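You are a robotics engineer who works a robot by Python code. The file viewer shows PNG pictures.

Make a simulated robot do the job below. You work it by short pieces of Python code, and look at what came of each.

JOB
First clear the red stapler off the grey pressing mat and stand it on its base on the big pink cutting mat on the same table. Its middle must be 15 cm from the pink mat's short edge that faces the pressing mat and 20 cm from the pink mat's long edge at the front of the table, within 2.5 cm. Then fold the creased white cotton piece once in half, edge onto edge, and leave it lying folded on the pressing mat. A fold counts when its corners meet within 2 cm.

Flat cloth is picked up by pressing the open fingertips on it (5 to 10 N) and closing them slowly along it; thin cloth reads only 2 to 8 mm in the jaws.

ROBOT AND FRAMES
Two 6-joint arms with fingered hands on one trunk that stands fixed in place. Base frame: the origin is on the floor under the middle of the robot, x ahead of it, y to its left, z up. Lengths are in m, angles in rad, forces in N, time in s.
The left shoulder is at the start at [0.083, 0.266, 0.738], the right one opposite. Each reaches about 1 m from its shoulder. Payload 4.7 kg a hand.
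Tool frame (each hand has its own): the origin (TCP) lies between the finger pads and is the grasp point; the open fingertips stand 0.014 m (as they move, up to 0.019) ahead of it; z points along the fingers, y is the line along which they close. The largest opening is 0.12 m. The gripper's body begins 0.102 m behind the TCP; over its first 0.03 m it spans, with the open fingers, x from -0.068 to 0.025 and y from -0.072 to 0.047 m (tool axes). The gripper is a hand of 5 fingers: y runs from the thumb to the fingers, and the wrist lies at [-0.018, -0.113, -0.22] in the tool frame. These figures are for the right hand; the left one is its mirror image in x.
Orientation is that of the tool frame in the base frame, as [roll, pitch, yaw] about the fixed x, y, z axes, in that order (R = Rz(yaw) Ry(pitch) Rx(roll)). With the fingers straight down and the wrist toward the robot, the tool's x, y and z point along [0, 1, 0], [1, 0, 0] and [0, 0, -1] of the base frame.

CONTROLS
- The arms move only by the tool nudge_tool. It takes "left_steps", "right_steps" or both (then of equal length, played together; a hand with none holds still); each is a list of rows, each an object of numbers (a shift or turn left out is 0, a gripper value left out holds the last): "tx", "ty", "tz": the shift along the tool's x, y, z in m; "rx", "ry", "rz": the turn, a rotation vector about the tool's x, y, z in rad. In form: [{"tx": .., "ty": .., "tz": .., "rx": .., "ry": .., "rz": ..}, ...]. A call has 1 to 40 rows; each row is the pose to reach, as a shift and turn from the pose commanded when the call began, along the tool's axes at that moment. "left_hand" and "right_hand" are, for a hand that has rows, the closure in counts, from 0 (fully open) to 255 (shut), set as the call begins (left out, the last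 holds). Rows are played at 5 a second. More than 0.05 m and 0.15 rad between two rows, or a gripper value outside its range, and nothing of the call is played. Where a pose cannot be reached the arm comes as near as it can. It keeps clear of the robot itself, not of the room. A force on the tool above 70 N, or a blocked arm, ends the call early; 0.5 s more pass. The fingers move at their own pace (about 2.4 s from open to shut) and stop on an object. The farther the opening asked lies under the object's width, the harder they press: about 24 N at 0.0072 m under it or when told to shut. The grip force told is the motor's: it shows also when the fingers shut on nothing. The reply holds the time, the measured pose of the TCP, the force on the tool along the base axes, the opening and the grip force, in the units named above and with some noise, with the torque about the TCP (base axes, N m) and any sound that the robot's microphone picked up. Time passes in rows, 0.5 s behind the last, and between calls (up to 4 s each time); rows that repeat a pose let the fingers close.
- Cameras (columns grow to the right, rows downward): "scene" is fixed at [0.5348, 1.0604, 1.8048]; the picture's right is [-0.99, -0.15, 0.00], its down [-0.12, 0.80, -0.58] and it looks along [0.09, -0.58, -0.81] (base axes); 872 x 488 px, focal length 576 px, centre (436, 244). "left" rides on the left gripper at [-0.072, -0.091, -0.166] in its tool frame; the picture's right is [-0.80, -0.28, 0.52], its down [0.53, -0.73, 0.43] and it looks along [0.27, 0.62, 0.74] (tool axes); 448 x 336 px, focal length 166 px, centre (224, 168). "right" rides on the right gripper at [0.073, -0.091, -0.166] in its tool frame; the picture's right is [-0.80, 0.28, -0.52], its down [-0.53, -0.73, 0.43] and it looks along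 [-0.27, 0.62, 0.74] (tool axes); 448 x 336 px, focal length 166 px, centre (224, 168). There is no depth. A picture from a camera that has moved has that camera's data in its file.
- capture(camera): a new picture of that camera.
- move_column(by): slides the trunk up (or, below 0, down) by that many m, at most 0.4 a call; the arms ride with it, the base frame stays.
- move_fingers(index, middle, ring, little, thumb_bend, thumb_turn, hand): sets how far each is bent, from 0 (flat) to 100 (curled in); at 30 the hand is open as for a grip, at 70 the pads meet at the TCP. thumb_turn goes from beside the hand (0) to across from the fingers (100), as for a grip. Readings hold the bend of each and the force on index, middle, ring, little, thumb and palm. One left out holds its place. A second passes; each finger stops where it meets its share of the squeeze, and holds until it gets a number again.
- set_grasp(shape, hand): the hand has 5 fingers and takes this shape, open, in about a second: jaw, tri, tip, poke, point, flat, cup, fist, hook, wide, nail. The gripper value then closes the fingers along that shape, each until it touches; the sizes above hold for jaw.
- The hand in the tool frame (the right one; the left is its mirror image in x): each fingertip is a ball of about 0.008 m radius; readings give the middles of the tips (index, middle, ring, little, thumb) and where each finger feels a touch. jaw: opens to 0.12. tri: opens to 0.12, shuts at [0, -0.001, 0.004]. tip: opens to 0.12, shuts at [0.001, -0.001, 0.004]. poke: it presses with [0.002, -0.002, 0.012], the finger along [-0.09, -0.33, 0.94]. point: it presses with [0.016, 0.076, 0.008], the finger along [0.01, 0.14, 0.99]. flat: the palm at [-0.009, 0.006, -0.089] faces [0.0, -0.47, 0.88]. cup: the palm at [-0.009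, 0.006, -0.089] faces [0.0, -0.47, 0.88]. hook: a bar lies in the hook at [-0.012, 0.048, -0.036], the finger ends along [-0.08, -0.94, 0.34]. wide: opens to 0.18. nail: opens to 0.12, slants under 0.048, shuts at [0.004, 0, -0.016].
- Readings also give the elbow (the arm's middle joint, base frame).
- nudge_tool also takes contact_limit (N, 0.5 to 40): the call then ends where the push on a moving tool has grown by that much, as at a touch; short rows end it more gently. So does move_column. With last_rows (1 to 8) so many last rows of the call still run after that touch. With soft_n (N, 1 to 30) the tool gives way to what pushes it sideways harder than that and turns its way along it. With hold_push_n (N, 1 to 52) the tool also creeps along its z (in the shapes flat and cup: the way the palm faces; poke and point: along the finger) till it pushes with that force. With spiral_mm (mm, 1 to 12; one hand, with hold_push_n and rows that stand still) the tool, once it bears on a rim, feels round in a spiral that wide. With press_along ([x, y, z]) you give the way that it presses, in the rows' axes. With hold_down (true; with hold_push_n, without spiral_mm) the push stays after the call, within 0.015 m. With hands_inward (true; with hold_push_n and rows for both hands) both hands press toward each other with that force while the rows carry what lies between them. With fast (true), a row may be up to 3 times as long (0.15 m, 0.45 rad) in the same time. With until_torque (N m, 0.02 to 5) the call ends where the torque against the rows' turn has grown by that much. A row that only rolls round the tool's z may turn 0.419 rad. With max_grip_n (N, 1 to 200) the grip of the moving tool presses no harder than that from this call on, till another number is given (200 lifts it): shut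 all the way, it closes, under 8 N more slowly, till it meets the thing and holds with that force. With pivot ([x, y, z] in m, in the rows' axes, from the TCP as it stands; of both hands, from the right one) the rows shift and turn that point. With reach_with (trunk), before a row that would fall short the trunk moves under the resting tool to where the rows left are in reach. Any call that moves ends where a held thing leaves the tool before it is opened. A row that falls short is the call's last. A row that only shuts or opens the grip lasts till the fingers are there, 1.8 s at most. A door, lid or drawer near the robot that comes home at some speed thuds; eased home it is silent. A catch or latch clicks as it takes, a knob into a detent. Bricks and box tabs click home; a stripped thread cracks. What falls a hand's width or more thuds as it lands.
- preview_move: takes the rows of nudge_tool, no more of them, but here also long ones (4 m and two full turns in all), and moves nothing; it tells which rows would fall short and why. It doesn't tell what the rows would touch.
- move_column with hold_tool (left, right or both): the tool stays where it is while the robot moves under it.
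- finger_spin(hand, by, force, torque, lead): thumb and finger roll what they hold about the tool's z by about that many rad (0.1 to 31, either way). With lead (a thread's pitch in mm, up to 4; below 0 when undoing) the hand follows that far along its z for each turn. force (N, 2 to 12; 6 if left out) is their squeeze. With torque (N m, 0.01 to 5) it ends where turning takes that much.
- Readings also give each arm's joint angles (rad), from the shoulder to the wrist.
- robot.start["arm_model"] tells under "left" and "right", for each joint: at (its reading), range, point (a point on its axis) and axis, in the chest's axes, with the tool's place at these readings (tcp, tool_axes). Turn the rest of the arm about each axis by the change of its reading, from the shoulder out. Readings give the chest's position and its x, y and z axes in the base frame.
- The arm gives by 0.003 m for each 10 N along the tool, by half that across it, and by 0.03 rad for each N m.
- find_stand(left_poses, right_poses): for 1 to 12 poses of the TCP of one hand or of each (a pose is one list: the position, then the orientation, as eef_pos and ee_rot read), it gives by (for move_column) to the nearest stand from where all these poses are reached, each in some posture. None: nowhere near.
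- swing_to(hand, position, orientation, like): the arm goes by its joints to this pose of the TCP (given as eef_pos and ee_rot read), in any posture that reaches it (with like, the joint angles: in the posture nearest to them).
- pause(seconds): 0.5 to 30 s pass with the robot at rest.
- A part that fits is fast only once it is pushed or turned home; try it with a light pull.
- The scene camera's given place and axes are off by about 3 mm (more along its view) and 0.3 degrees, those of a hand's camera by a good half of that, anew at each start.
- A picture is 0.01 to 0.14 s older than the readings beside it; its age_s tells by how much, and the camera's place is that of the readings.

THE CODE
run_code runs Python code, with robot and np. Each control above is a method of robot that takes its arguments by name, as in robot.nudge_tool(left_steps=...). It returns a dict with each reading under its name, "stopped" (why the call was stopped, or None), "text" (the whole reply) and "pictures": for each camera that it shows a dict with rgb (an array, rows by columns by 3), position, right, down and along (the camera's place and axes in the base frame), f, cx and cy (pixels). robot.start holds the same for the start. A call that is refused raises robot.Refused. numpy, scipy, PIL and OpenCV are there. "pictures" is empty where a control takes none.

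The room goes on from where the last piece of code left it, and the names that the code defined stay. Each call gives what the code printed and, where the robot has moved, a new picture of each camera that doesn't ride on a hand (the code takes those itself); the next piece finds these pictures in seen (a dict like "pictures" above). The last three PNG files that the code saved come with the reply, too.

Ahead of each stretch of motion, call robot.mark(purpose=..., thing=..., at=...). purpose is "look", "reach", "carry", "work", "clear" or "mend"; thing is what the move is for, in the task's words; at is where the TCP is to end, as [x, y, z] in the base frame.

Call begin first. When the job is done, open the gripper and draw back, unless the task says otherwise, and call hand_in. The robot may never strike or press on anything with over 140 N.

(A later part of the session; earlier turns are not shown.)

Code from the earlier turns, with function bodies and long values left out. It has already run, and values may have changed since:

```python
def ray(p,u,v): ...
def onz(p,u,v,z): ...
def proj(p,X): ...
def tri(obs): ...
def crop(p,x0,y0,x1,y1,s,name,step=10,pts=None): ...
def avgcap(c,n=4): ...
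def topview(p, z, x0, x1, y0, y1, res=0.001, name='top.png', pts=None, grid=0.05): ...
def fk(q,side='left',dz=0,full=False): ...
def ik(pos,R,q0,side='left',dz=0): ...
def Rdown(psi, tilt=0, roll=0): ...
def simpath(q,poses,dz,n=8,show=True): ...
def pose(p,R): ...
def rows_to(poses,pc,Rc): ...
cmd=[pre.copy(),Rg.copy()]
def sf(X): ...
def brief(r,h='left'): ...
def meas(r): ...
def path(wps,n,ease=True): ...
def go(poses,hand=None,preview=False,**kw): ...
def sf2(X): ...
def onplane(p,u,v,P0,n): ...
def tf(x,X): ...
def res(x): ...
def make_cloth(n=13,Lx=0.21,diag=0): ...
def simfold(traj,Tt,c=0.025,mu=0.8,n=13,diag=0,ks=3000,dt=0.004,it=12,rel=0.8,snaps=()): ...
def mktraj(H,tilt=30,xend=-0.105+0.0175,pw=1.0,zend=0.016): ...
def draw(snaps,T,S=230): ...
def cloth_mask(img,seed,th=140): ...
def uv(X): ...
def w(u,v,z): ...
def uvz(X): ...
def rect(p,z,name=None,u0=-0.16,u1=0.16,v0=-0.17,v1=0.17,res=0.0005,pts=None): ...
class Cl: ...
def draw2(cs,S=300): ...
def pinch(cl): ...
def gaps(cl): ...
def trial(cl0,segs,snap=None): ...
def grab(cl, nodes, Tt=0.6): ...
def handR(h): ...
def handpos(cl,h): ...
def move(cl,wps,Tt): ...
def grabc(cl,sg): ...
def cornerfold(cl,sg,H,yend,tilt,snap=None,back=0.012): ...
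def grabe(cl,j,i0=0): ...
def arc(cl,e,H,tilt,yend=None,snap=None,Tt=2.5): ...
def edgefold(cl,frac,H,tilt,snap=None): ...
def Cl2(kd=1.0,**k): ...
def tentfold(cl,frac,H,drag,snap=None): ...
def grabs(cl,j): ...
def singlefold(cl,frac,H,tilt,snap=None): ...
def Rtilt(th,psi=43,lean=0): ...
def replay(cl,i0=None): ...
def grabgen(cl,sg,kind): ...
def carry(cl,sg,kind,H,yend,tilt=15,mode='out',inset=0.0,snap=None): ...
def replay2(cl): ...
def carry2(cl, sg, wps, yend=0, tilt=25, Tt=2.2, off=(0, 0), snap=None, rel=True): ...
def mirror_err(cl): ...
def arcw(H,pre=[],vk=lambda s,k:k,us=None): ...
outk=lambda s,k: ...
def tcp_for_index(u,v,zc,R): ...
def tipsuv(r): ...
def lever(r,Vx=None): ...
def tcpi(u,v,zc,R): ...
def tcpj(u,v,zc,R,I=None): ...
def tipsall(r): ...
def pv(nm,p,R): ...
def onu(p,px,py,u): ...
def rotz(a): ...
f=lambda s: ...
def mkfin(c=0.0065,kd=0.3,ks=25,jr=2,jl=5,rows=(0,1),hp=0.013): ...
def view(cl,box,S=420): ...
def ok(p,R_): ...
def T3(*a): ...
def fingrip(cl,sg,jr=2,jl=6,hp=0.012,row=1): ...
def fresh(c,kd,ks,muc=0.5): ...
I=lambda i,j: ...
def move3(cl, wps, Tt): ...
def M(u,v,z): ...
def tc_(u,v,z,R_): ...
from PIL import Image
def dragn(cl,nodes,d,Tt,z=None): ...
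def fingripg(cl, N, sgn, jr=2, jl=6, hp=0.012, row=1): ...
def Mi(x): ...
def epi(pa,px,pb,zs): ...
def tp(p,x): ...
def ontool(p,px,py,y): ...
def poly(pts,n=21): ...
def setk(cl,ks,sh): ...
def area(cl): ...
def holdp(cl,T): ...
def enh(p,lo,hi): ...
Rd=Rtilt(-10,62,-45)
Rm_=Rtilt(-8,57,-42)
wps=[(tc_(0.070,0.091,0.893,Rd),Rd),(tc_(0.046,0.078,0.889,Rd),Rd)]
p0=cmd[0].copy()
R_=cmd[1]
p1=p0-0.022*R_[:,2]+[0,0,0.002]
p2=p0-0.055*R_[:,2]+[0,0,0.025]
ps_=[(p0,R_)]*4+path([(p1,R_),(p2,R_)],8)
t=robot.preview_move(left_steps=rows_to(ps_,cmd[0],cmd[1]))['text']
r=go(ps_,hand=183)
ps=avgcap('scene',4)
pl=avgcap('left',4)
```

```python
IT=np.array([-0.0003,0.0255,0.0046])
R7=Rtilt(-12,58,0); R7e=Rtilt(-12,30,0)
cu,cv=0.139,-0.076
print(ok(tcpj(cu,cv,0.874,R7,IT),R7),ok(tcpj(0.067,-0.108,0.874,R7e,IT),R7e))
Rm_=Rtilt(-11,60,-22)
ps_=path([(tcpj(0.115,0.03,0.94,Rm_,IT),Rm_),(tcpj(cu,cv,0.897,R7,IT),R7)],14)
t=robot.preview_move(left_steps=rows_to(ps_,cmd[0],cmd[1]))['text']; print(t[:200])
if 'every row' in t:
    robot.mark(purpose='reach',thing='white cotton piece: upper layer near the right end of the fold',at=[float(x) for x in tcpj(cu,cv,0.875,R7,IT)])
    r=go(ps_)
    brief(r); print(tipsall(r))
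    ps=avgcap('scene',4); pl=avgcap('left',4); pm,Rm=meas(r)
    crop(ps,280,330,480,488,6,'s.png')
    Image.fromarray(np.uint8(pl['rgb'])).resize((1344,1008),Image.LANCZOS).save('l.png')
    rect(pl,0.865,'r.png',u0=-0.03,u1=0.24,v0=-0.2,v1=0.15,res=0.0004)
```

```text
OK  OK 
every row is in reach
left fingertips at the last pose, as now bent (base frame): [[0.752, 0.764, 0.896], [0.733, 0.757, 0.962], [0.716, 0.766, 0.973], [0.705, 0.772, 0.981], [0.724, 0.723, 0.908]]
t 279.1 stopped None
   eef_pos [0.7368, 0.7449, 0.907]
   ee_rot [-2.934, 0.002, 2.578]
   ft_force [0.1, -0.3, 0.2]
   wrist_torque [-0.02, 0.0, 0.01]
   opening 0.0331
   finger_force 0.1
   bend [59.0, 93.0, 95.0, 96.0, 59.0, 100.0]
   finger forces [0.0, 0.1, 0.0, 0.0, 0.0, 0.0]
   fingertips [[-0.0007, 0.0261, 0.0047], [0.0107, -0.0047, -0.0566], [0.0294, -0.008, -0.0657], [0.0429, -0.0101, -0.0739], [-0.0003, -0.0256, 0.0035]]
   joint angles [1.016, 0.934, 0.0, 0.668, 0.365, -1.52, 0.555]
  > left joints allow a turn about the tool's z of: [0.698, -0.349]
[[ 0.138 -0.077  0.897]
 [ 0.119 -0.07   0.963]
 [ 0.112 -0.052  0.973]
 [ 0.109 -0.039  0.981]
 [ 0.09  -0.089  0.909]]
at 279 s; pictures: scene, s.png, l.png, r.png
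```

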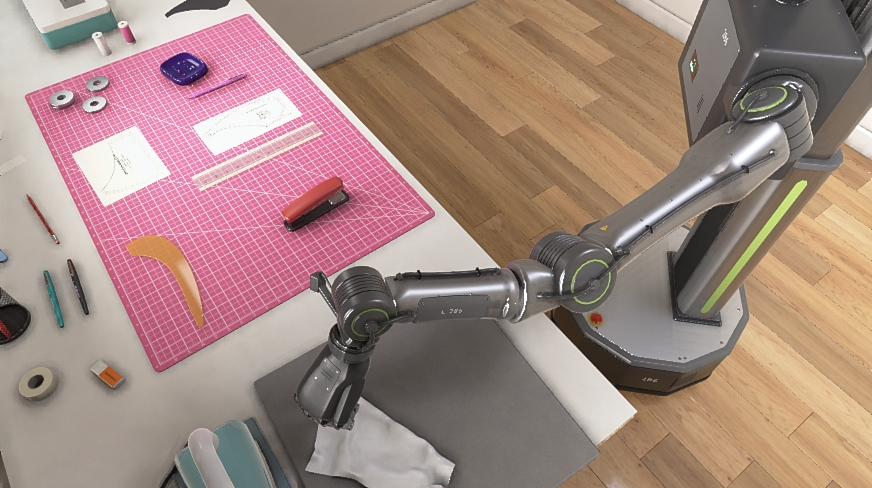

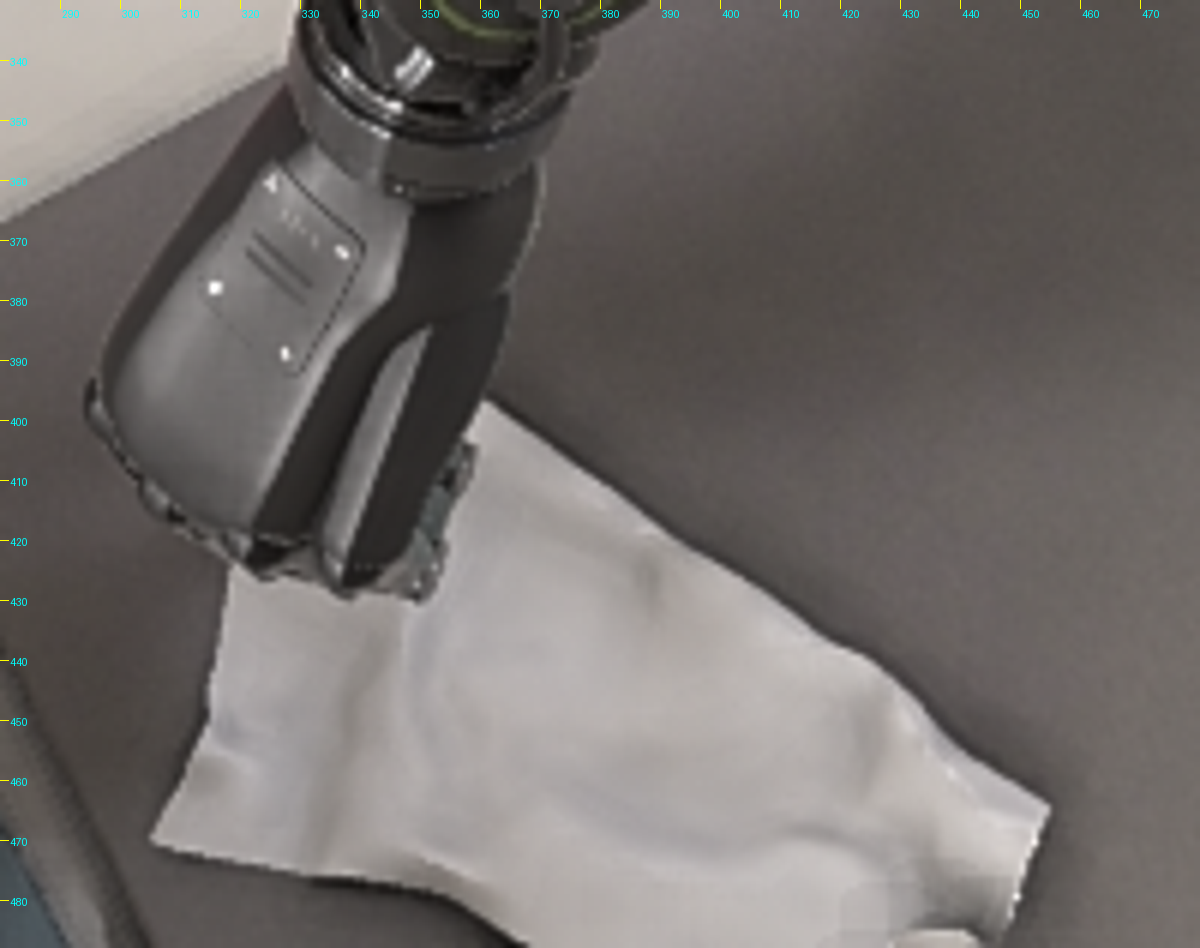

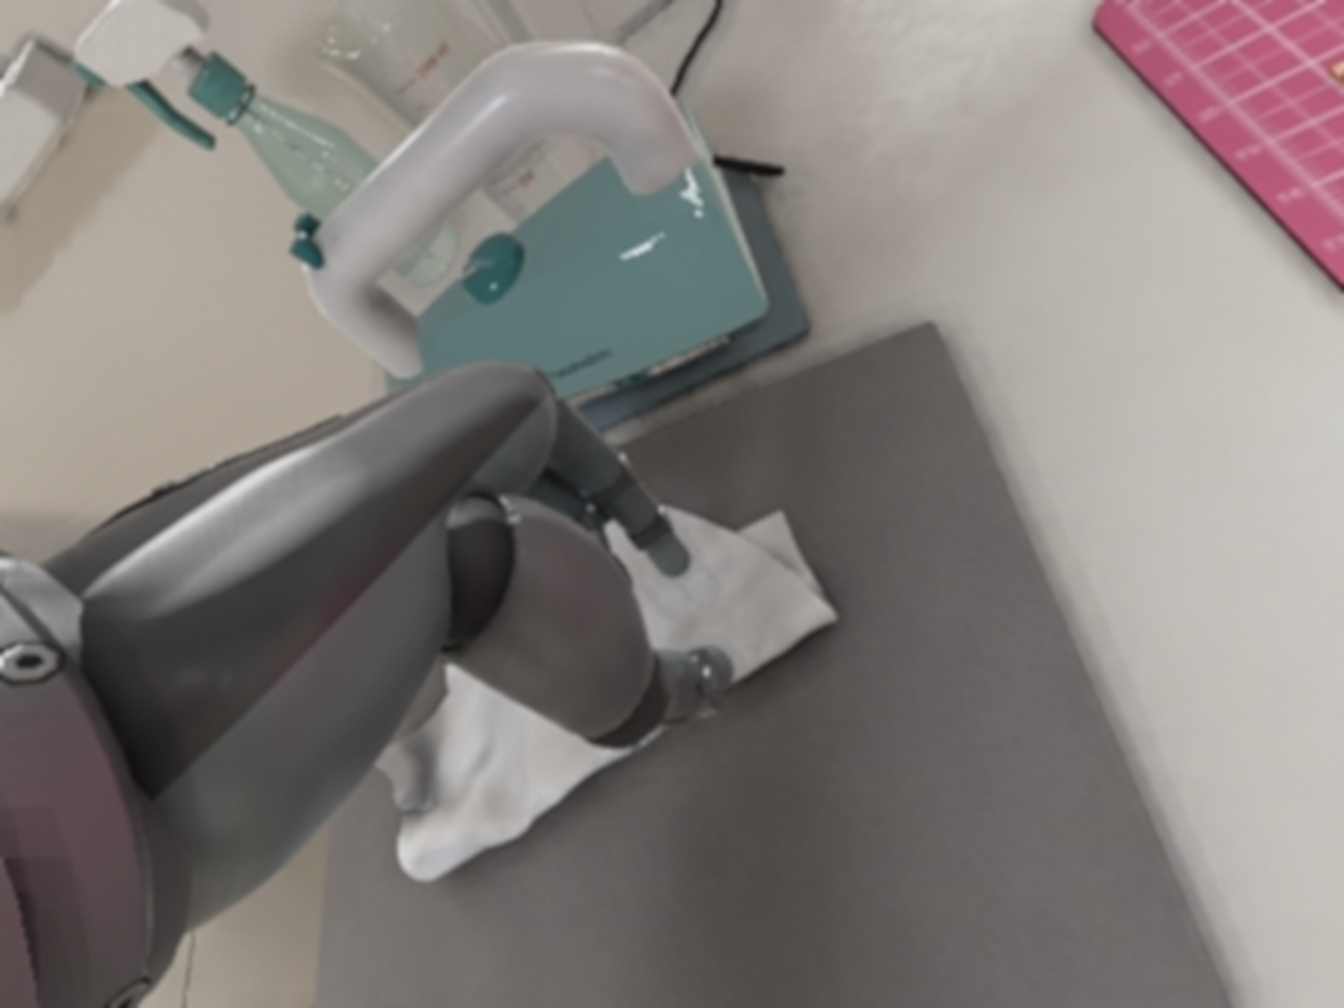

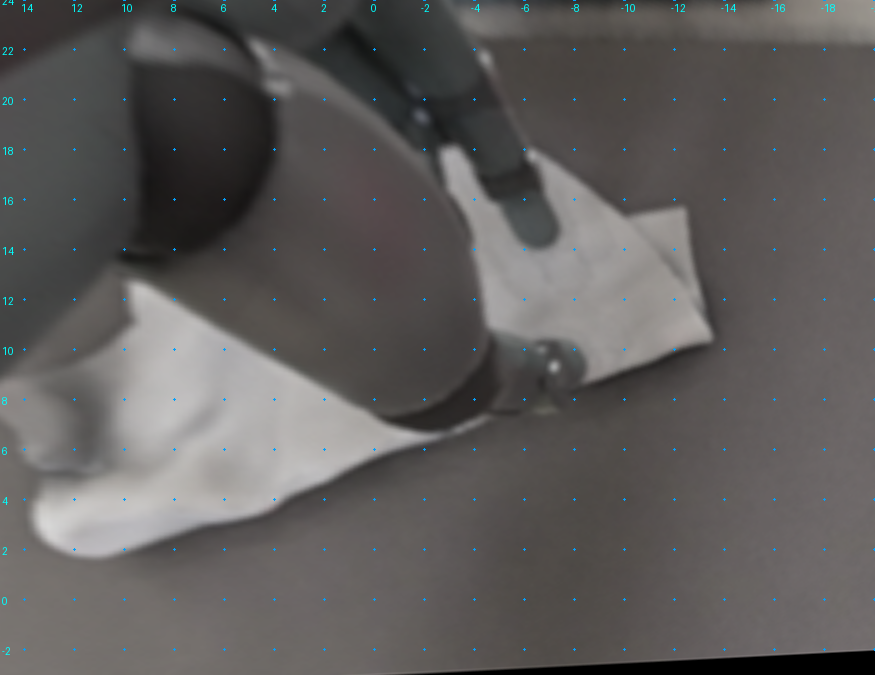

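```python
zs=[0.890,0.884,0.881,0.879,0.877,0.875,0.873,0.871,0.869]
r=go([(tcpj(cu,cv,z,R7,IT),R7) for z in zs],contact_limit=2.5)
brief(r); print(tipsall(r)[[0,4]])
pl0=avgcap('left',4); ps0=avgcap('scene',4)
rect(pl0,0.865,'r0.png',u0=0.05,u1=0.22,v0=-0.17,v1=-0.01,res=0.0002)
if r['stopped']:
    p0=cmd[0].copy(); R_=cmd[1]
    dd=w(-0.85,-0.53,0)-w(0,0,0)
    robot.mark(purpose='work',thing='white cotton piece: draw the upper layer back until the edges meet',at=[float(x) for x in tcpj(0.067,-0.108,0.875,R7e,IT)])
    r=go([(p0,R_)]*2+[(p0+dd*0.016*s,R_) for s in (0.1,0.25,0.43,0.62,0.81,1.0)],hold_push_n=3,hold_down=True)
    brief(r); print(tipsall(r)[[0,4]])
    ps=avgcap('scene',4); pl=avgcap('left',4)
    rect(pl,0.865,'r.png',u0=0.05,u1=0.22,v0=-0.17,v1=-0.01,res=0.0002)
    crop(ps,280,330,480,488,6,'s.png')
```

```text
t 281.9 stopped stopped in row 9 (left hand): the force on the tool changed by as much as was asked; the commanded pose now lies on the row's line, as far along as the tool got
   eef_pos [0.7387, 0.7448, 0.8817]
   ee_rot [-2.936, 0.002, 2.58]
   ft_force [0.0, -0.8, 2.2]
   wrist_torque [0.05, -0.02, 0.02]
   opening 0.0319
   finger_force 0.0
   bend [59.0, 93.0, 95.0, 96.0, 59.0, 100.0]
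   finger forces [0.0, 0.0, 0.0, 0.0, 0.0, 0.0]
   fingertips [[0.0007, 0.0247, 0.0047], [0.01, -0.0037, -0.056], [0.0294, -0.008, -0.0657], [0.0429, -0.0101, -0.0739], [-0.0004, -0.0268, 0.0045]]
   joint angles [0.988, 0.916, 0.0, 0.66, 0.367, -1.482, 0.565]
  > left joints allow a turn about the tool's z of: [0.698, -0.349]
  > stopped in row 9 (left hand): the force on the tool changed by as much as was asked; the commanded pose now lies on the row's line, as far along as the tool got
[[ 0.138 -0.077  0.872]
 [ 0.09  -0.091  0.883]]
t 284.1 stopped None
   eef_pos [0.7339, 0.7286, 0.8823]
   ee_rot [-2.938, 0.001, 2.579]
   ft_force [0.2, 0.3, 1.9]
   wrist_torque [0.04, -0.02, -0.01]
   opening 0.0347
   finger_force 0.1
   bend [59.0, 93.0, 95.0, 96.0, 59.0, 100.0]
   finger forces [0.1, 0.1, 0.0, 0.0, 0.0, 0.0]
   fingertips [[-0.0003, 0.0242, 0.0044], [0.01, -0.0037, -0.056], [0.0294, -0.008, -0.0657], [0.0429, -0.0101, -0.0739], [-0.0004, -0.0268, 0.0045]]
   joint angles [0.932, 0.915, 0.0, 0.787, 0.386, -1.55, 0.618]
  > left joints allow a turn about the tool's z of: [0.873, -0.524]
[[ 0.123 -0.087  0.873]
 [ 0.075 -0.1    0.883]]
at 284 s; pictures: scene, r0.png, r.png, s.png
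```

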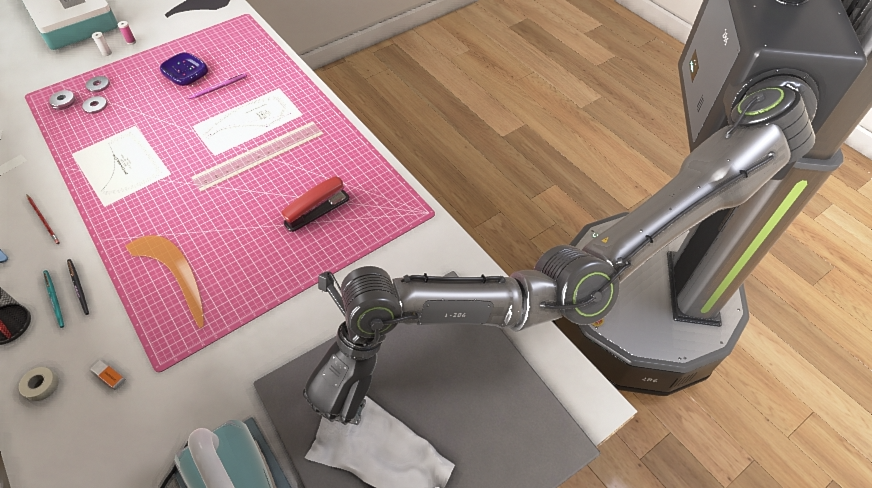

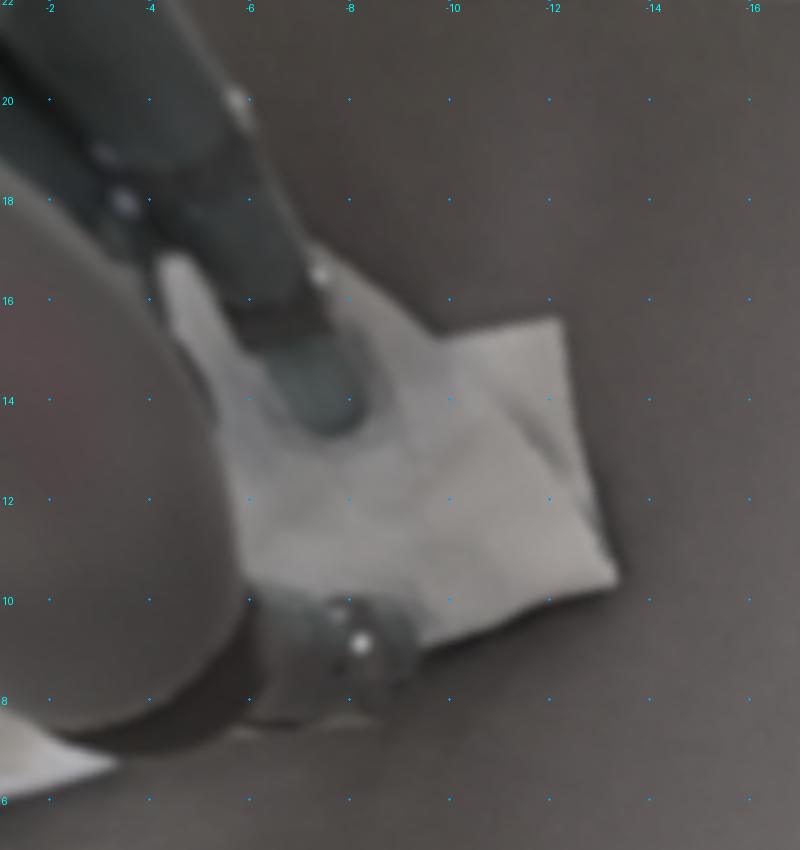

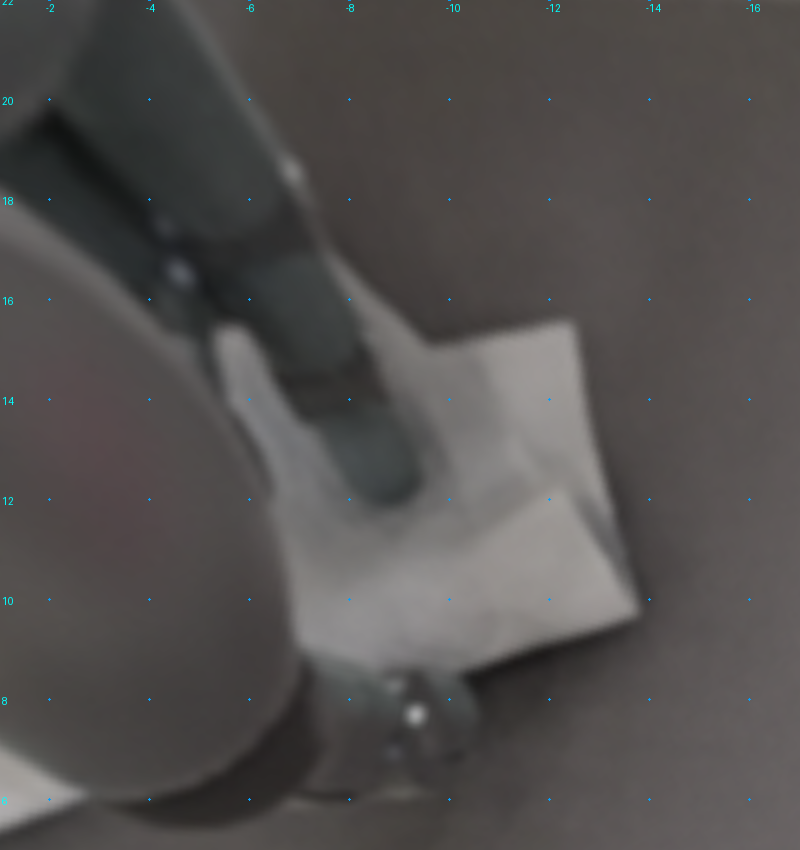

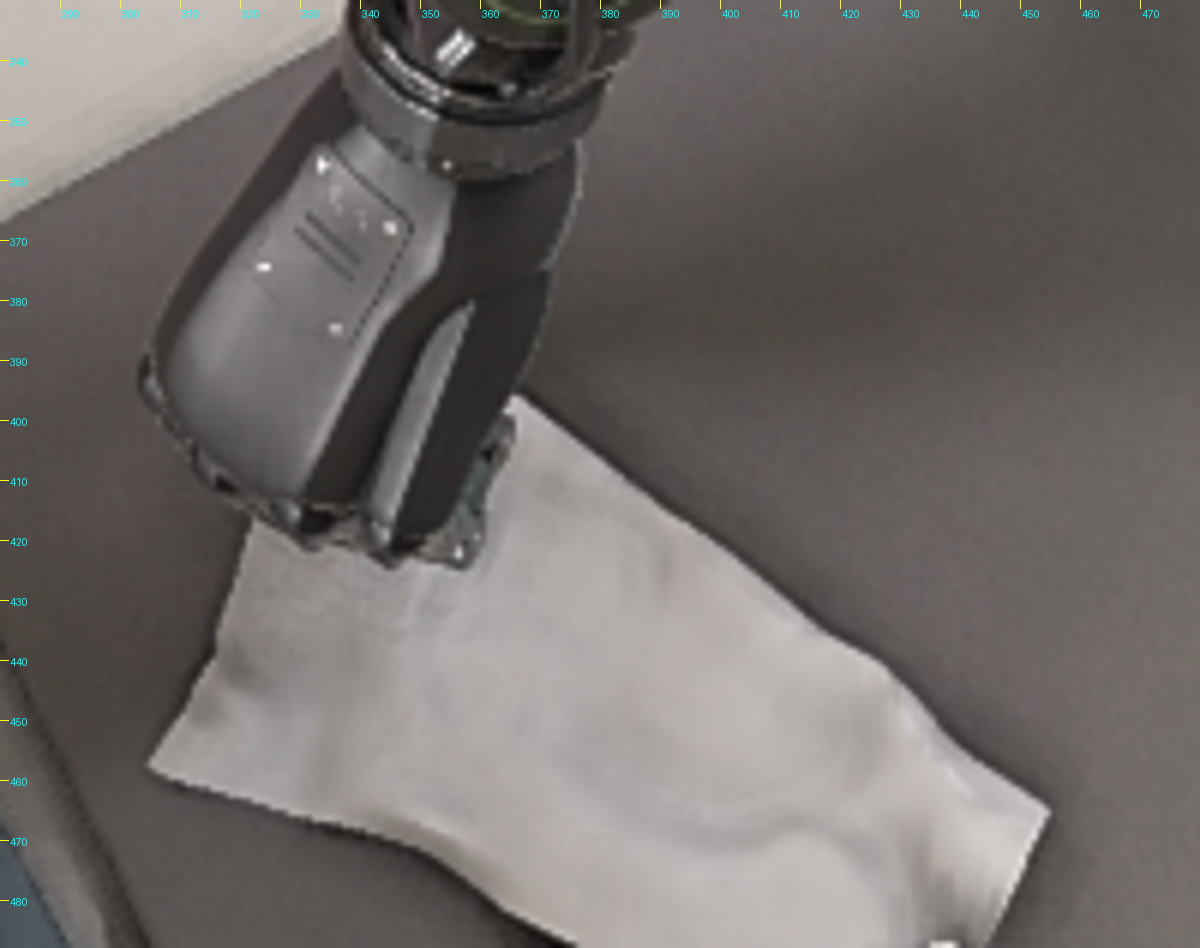

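```python
cmd[0],cmd[1]=meas(r)
zc=(cmd[0]+cmd[1]@IT)[2]
R8=Rtilt(-12,42,0)
ps_=path([(tcpj(0.092,-0.104,zc,R8,IT),R8)],11)
r=go(ps_,hold_push_n=3,hold_down=True)
brief(r); print(tipsall(r)[[0,4]])
ps=avgcap('scene',4); pl=avgcap('left',4)
rect(pl,0.865,'r.png',u0=0.0,u1=0.22,v0=-0.18,v1=0.15,res=0.0003)
crop(ps,280,330,480,488,6,'s.png')
```

```text
t 287.2 stopped None
   eef_pos [0.718, 0.6979, 0.8826]
   ee_rot [-2.929, 0.003, 2.306]
   ft_force [-0.2, 0.9, 1.2]
   wrist_torque [0.05, -0.03, -0.01]
   opening 0.0322
   finger_force 0.0
   bend [58.0, 93.0, 95.0, 96.0, 59.0, 100.0]
   finger forces [0.0, 0.0, 0.0, 0.0, 0.1, 0.0]
   fingertips [[-0.0003, 0.0252, 0.0048], [0.01, -0.0037, -0.056], [0.0294, -0.008, -0.0657], [0.0429, -0.0101, -0.0739], [-0.0004, -0.0268, 0.0045]]
   joint angles [0.819, 0.946, 0.0, 1.004, 0.559, -1.593, 0.457]
  > left joints allow a turn about the tool's z of: [0.873, -1.047]
[[ 0.092 -0.104  0.873]
 [ 0.041 -0.104  0.884]]
at 287 s; pictures: scene, r.png, s.png
```

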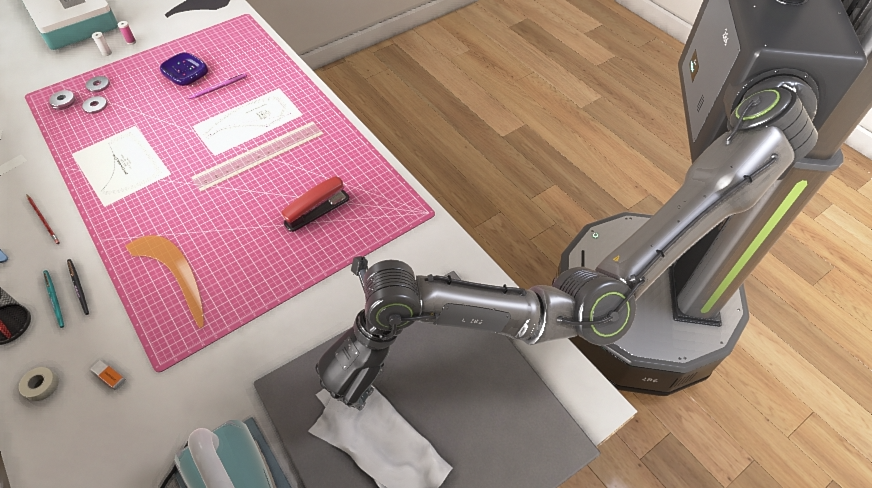

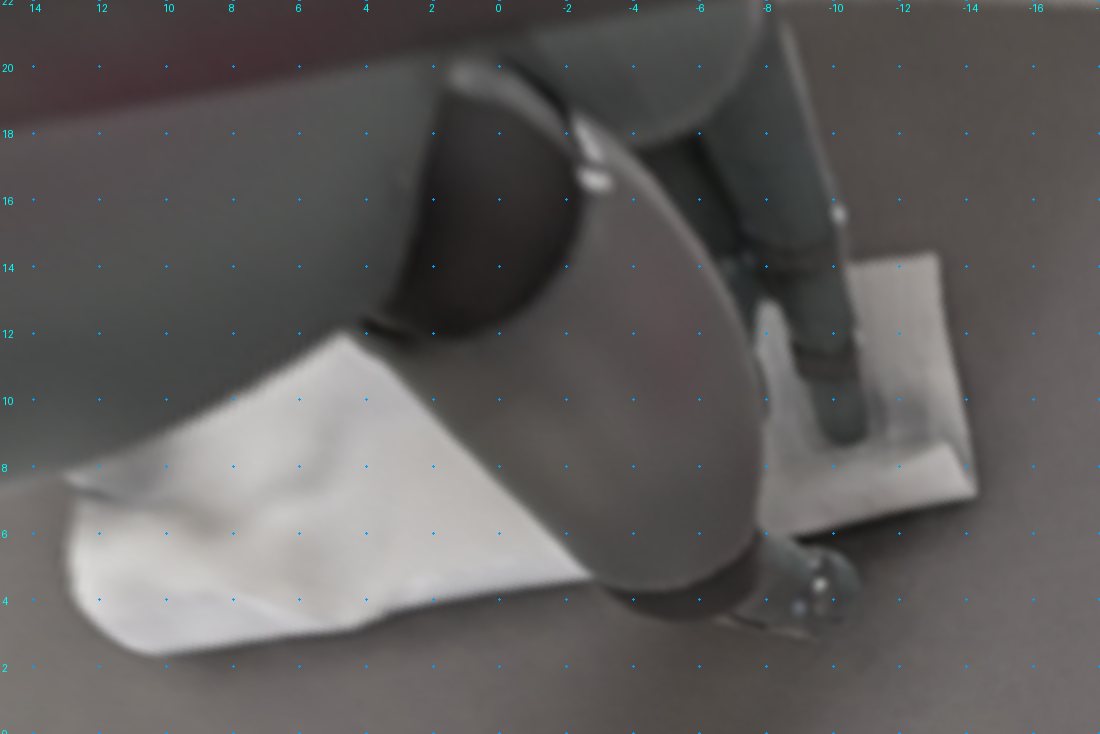

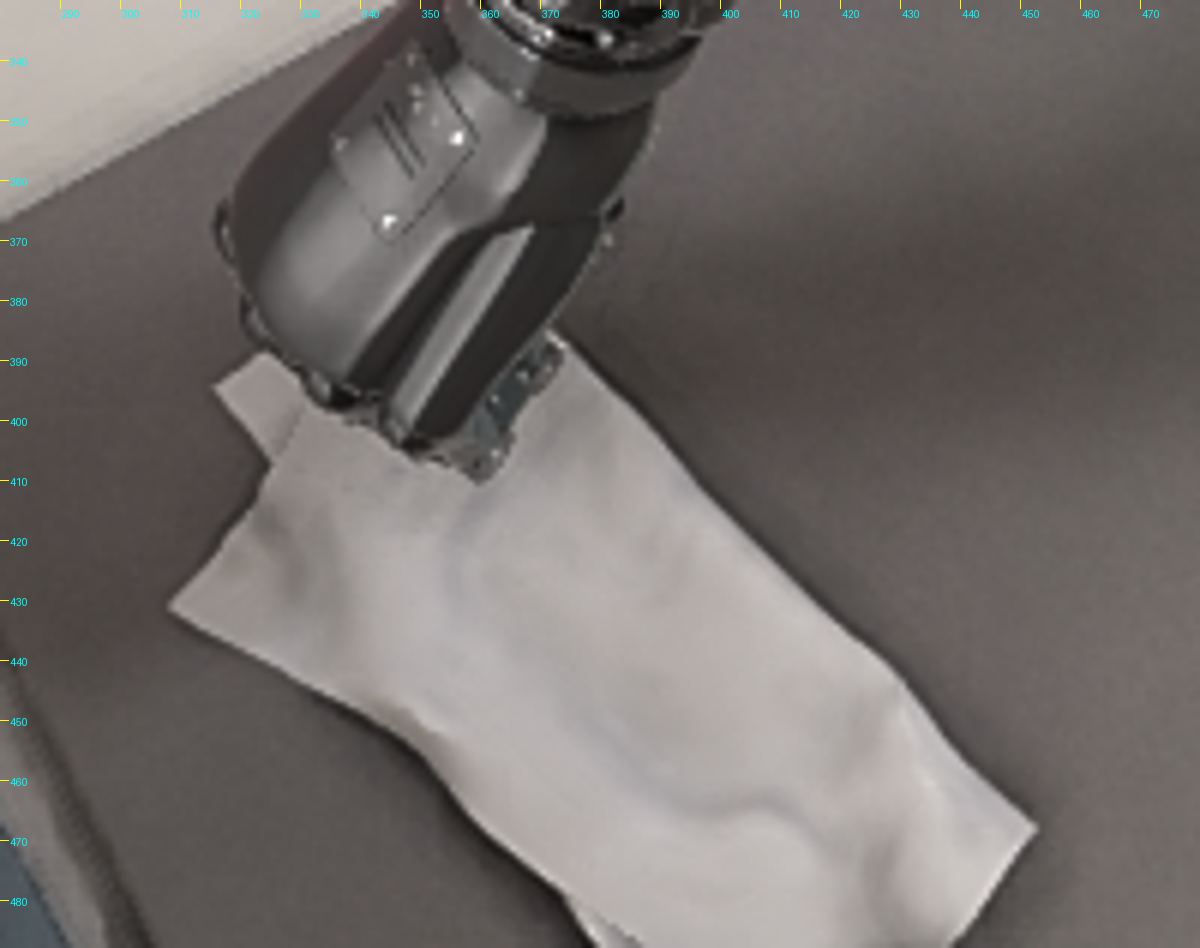

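```python
print('c1',uv(onz(ps,308,431,0.865)),'c2',uv(onz(ps,315.2,394.3,0.865)))
cmd[0],cmd[1]=meas(r)
R9=Rtilt(-12,50,0); cu,cv=0.127,-0.095
robot.mark(purpose='reach',thing='white cotton piece: upper layer near the right corner',at=[float(x) for x in tcpj(cu,cv,0.874,R9,IT)])
ps_=path([(cmd[0]+[0,0,0.014],cmd[1]),(tcpj(0.112,-0.099,0.894,R9,IT),R9),(tcpj(cu,cv,0.888,R9,IT),R9)],8)
r=go(ps_)
ps=avgcap('scene',4); pl=avgcap('left',4)
print(tipsall(r)[[0,4]])
rect(pl,0.865,'r.png',u0=0.03,u1=0.21,v0=-0.18,v1=-0.01,res=0.0002)
crop(ps,280,330,480,488,6,'s.png')
```

```text
c1 [ 0.185 -0.08 ] c2 [ 0.147 -0.129]
[[ 0.126 -0.094  0.887]
 [ 0.076 -0.101  0.898]]
at 290 s; pictures: scene, r.png, s.png
```

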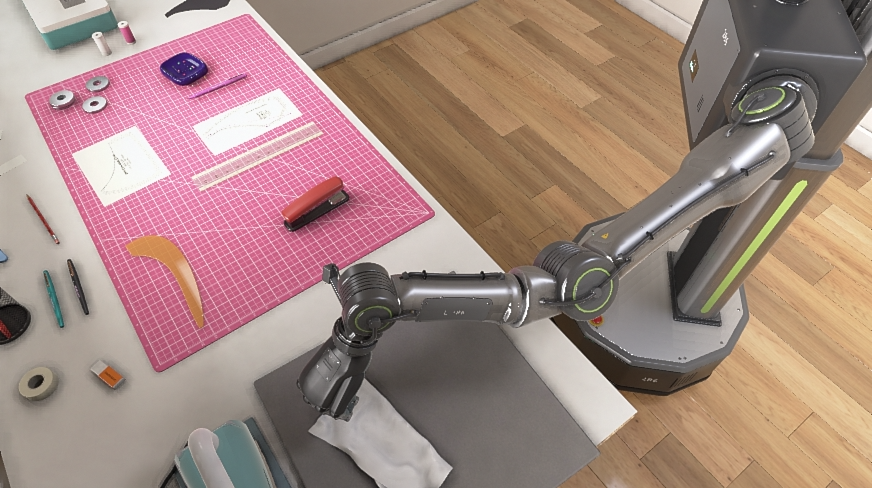

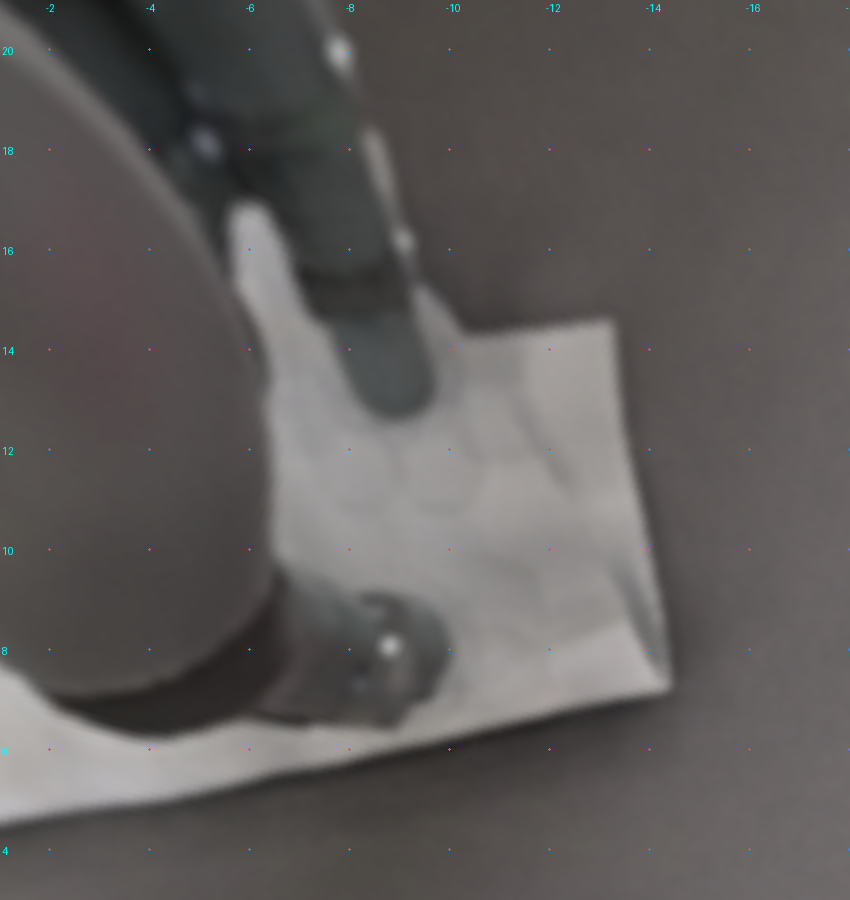

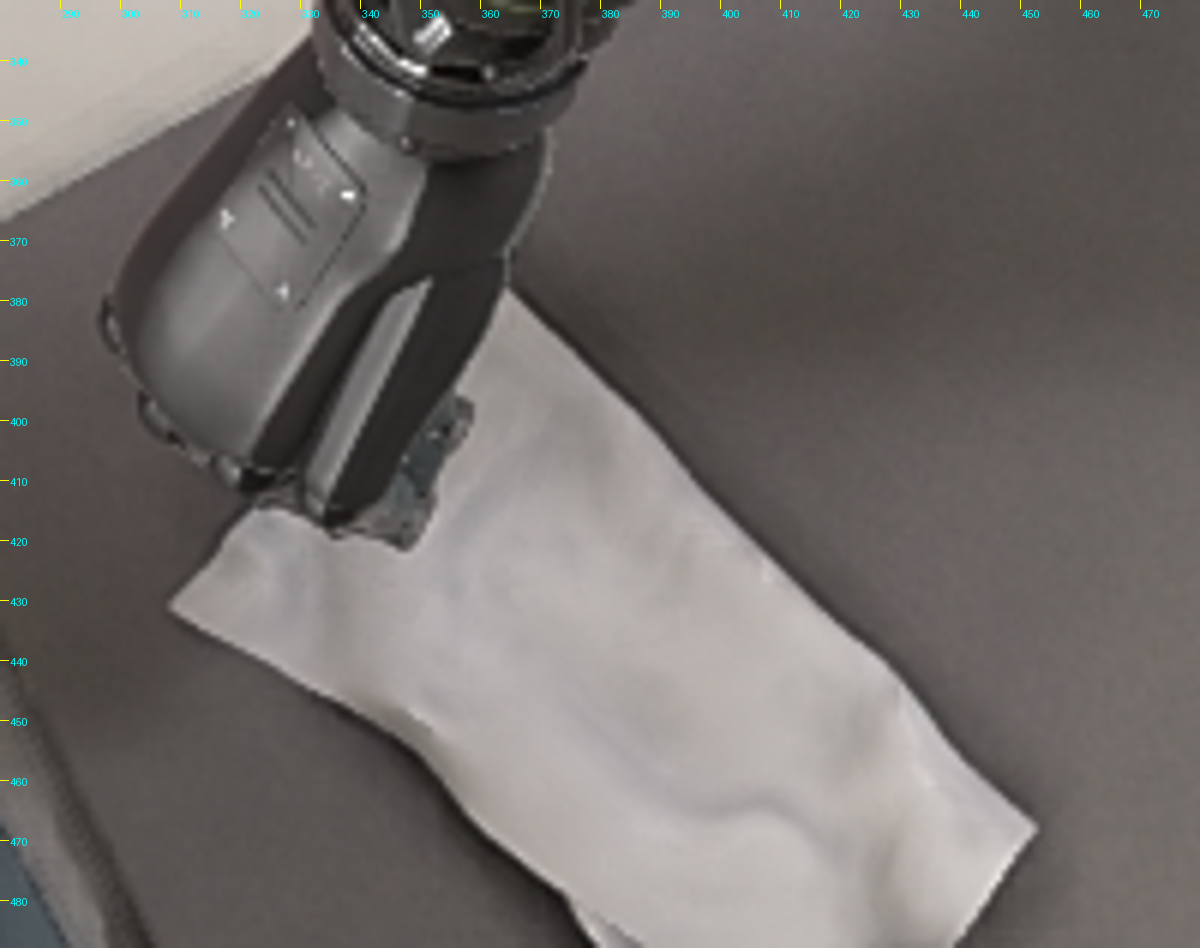

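```python
zs=[0.883,0.879,0.877,0.875,0.873,0.871,0.869]
r=go([(tcpj(cu,cv,z,R9,IT),R9) for z in zs],contact_limit=2.5)
print(r['stopped'],r['left_ft_force'],tipsall(r)[[0,4]])
if r['stopped']:
    zc=(cmd[0]+cmd[1]@IT)[2]
    R10=Rtilt(-12,27,0); Rm_=Rtilt(-12,38,0)
    wps=[(tcpj(0.110,-0.111,zc,Rm_,IT),Rm_),(tcpj(0.090,-0.123,zc,R10,IT),R10)]
    robot.mark(purpose='work',thing='white cotton piece: draw the upper layer back until the corners meet',at=[float(x) for x in wps[-1][0]])
    r=go([(cmd[0],cmd[1])]*2+path(wps,16),hold_push_n=3,hold_down=True)
    brief(r); print(tipsall(r)[[0,4]])
    ps=avgcap('scene',4); pl=avgcap('left',4)
    rect(pl,0.865,'r.png',u0=0.0,u1=0.22,v0=-0.18,v1=0.15,res=0.0003)
    crop(ps,280,330,480,488,6,'s.png')
```

```text
stopped in row 7 (left hand): the force on the tool changed by as much as was asked; the commanded pose now lies on the row's line, as far along as the tool got [0.8, -0.5, 0.1] [[ 0.127 -0.094  0.873]
 [ 0.077 -0.101  0.883]]
t 295.4 stopped None
   eef_pos [0.7236, 0.6871, 0.8821]
   ee_rot [-2.933, -0.001, 2.049]
   ft_force [-0.5, 0.7, 1.3]
   wrist_torque [-0.01, -0.01, 0.0]
   opening 0.0351
   finger_force 0.1
   bend [59.0, 93.0, 95.0, 96.0, 59.0, 100.0]
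   finger forces [0.1, 0.0, 0.0, 0.1, 0.1, 0.1]
   fingertips [[-0.0001, 0.0236, 0.0046], [0.01, -0.0037, -0.056], [0.0294, -0.008, -0.0657], [0.0429, -0.0101, -0.0739], [-0.0004, -0.0268, 0.0045]]
   joint angles [0.827, 0.946, 0.0, 0.977, 0.651, -1.545, 0.206]
  > left joints allow a turn about the tool's z of: [0.698, -1.222]
[[ 0.087 -0.122  0.873]
 [ 0.039 -0.109  0.883]]
at 295 s; pictures: scene, r.png, s.png
```

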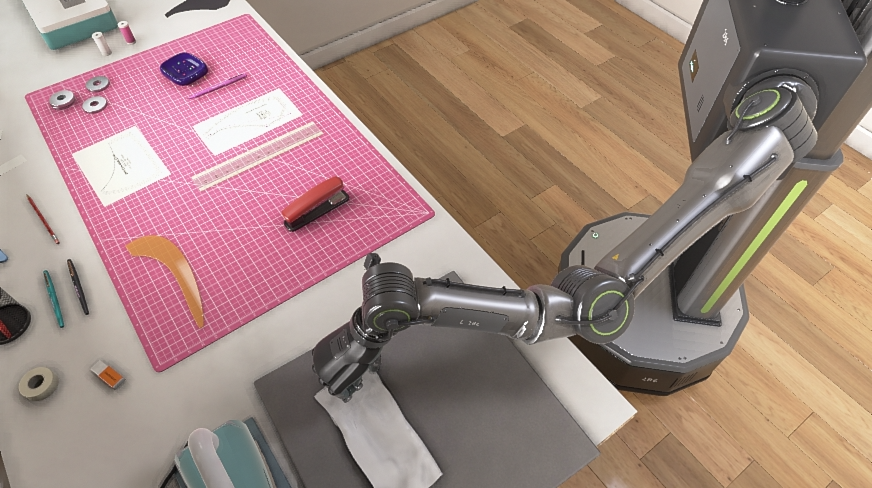

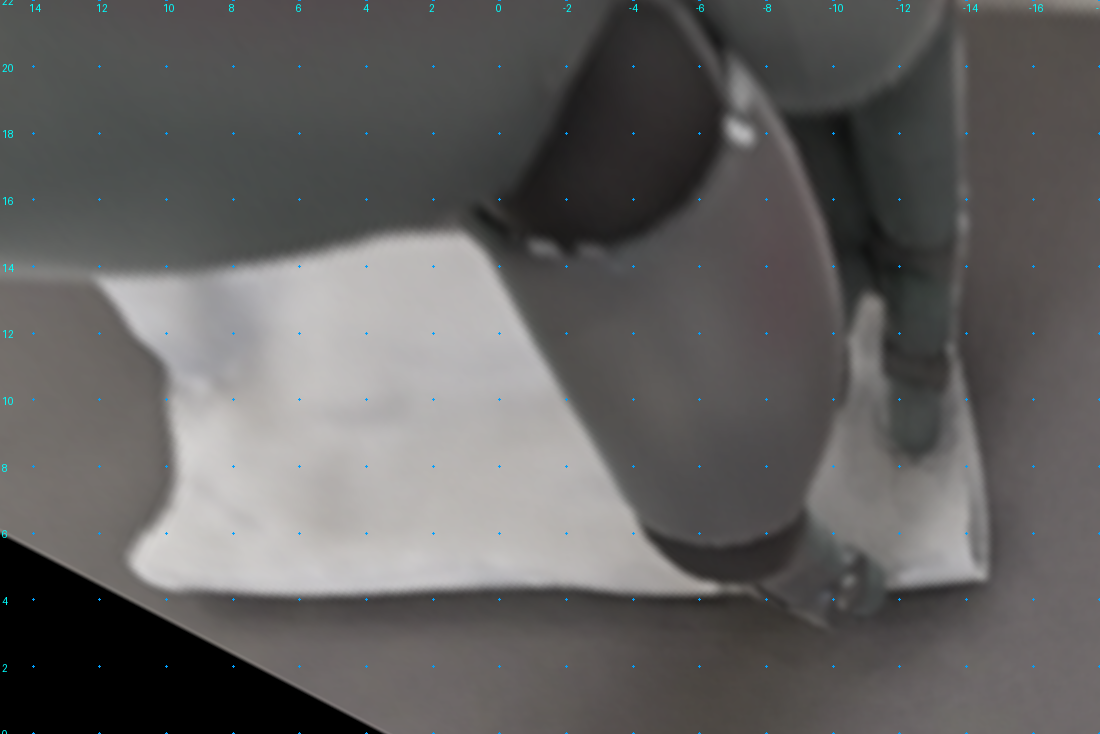

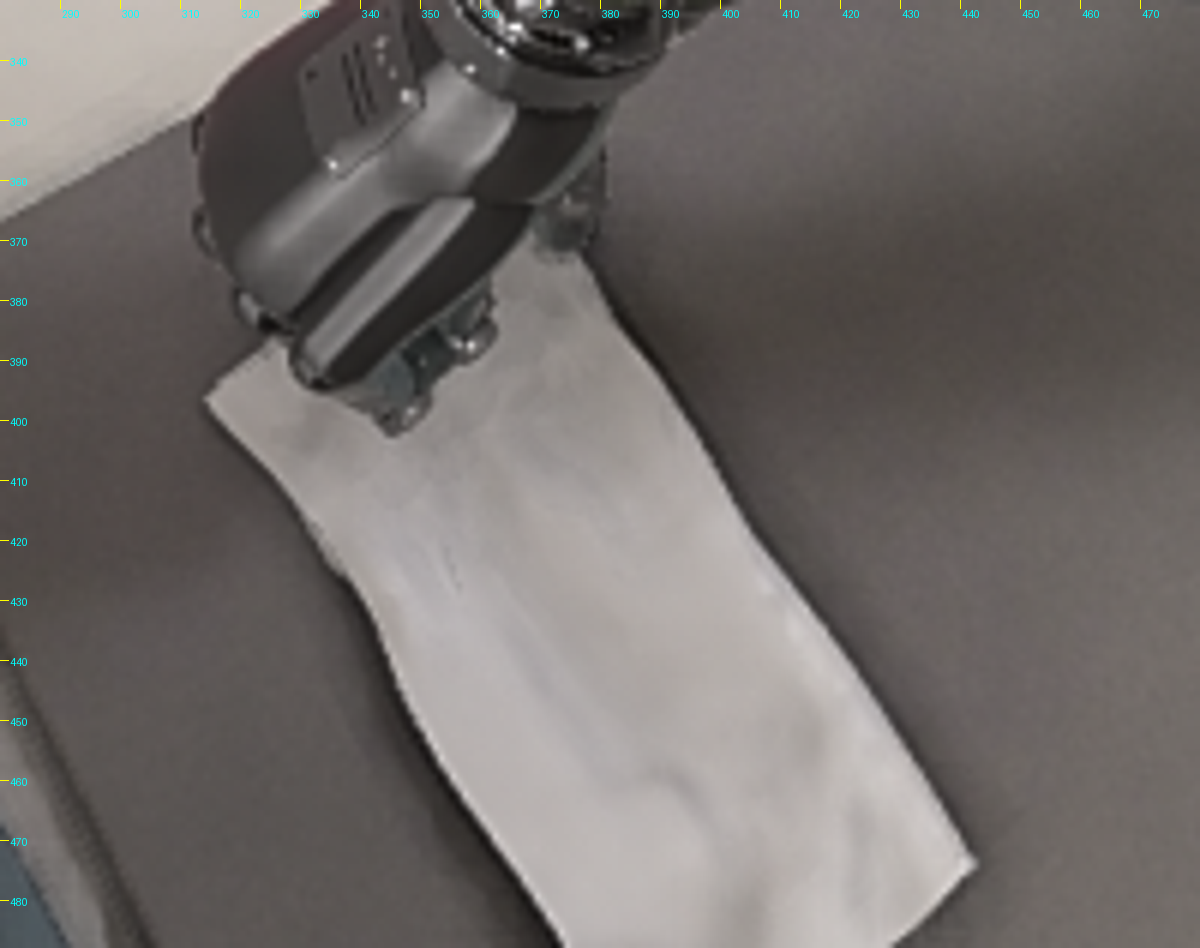

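```python
print('c1',uv(onz(ps,314,396.5,0.867)))
cmd[0],cmd[1]=meas(r)
R11=Rtilt(-12,108,0); Rm_=Rtilt(-12,62,0)
ps_=path([(cmd[0]+[0,0,0.016],cmd[1]),(tcpj(0.09,-0.03,0.918,Rm_,IT),Rm_),(tcpj(0.10,0.08,0.912,R11,IT),R11)],20)
t=robot.preview_move(left_steps=rows_to(ps_,cmd[0],cmd[1]))['text']; print(t[:200])
if 'every row' in t:
    robot.mark(purpose='reach',thing='white cotton piece: upper layer near the left corner',at=[float(x) for x in tcpj(0.10,0.08,0.875,R11,IT)])
    r=go(ps_)
    brief(r); print(tipsall(r)[[0,4]])
    ps=avgcap('scene',6); pl=avgcap('left',6)
    crop(ps,280,330,480,488,6,'s.png')
    Image.fromarray(np.uint8(pl['rgb'])).resize((1344,1008),Image.LANCZOS).save('l.png')
    rect(pl,0.866,'r.png',u0=0.0,u1=0.22,v0=-0.18,v1=0.17,res=0.0003)
```

```text
c1 [ 0.15  -0.126]
every row is in reach
left fingertips at the last pose, as now bent (base frame): [[0.618, 0.853, 0.912], [0.613, 0.836, 0.976], [0.594, 0.828, 0.987], [0.582, 0.824, 0.995], [0.633, 0.806, 0.922]]
t 300.2 stopped None
   eef_pos [0.6228, 0.8325, 0.9197]
   ee_rot [-2.933, -0.003, -2.832]
   ft_force [-0.5, 0.6, 0.2]
   wrist_torque [0.0, -0.01, -0.01]
   opening 0.0351
   finger_force 0.0
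   bend [59.0, 93.0, 95.0, 96.0, 59.0, 100.0]
   finger forces [0.0, 0.1, 0.1, 0.1, 0.1, 0.0]
   fingertips [[-0.0001, 0.0236, 0.0046], [0.01, -0.0037, -0.056], [0.0294, -0.008, -0.0657], [0.0429, -0.0101, -0.0739], [-0.0004, -0.0268, 0.0045]]
   joint angles [0.925, 1.065, 0.0, 0.712, 0.262, -1.806, 1.26]
  > left joints allow a turn about the tool's z of: [1.92, -0.175]
[[0.1   0.08  0.91 ]
 [0.08  0.035 0.921]]
at 300 s; pictures: scene, s.png, l.png, r.png
```

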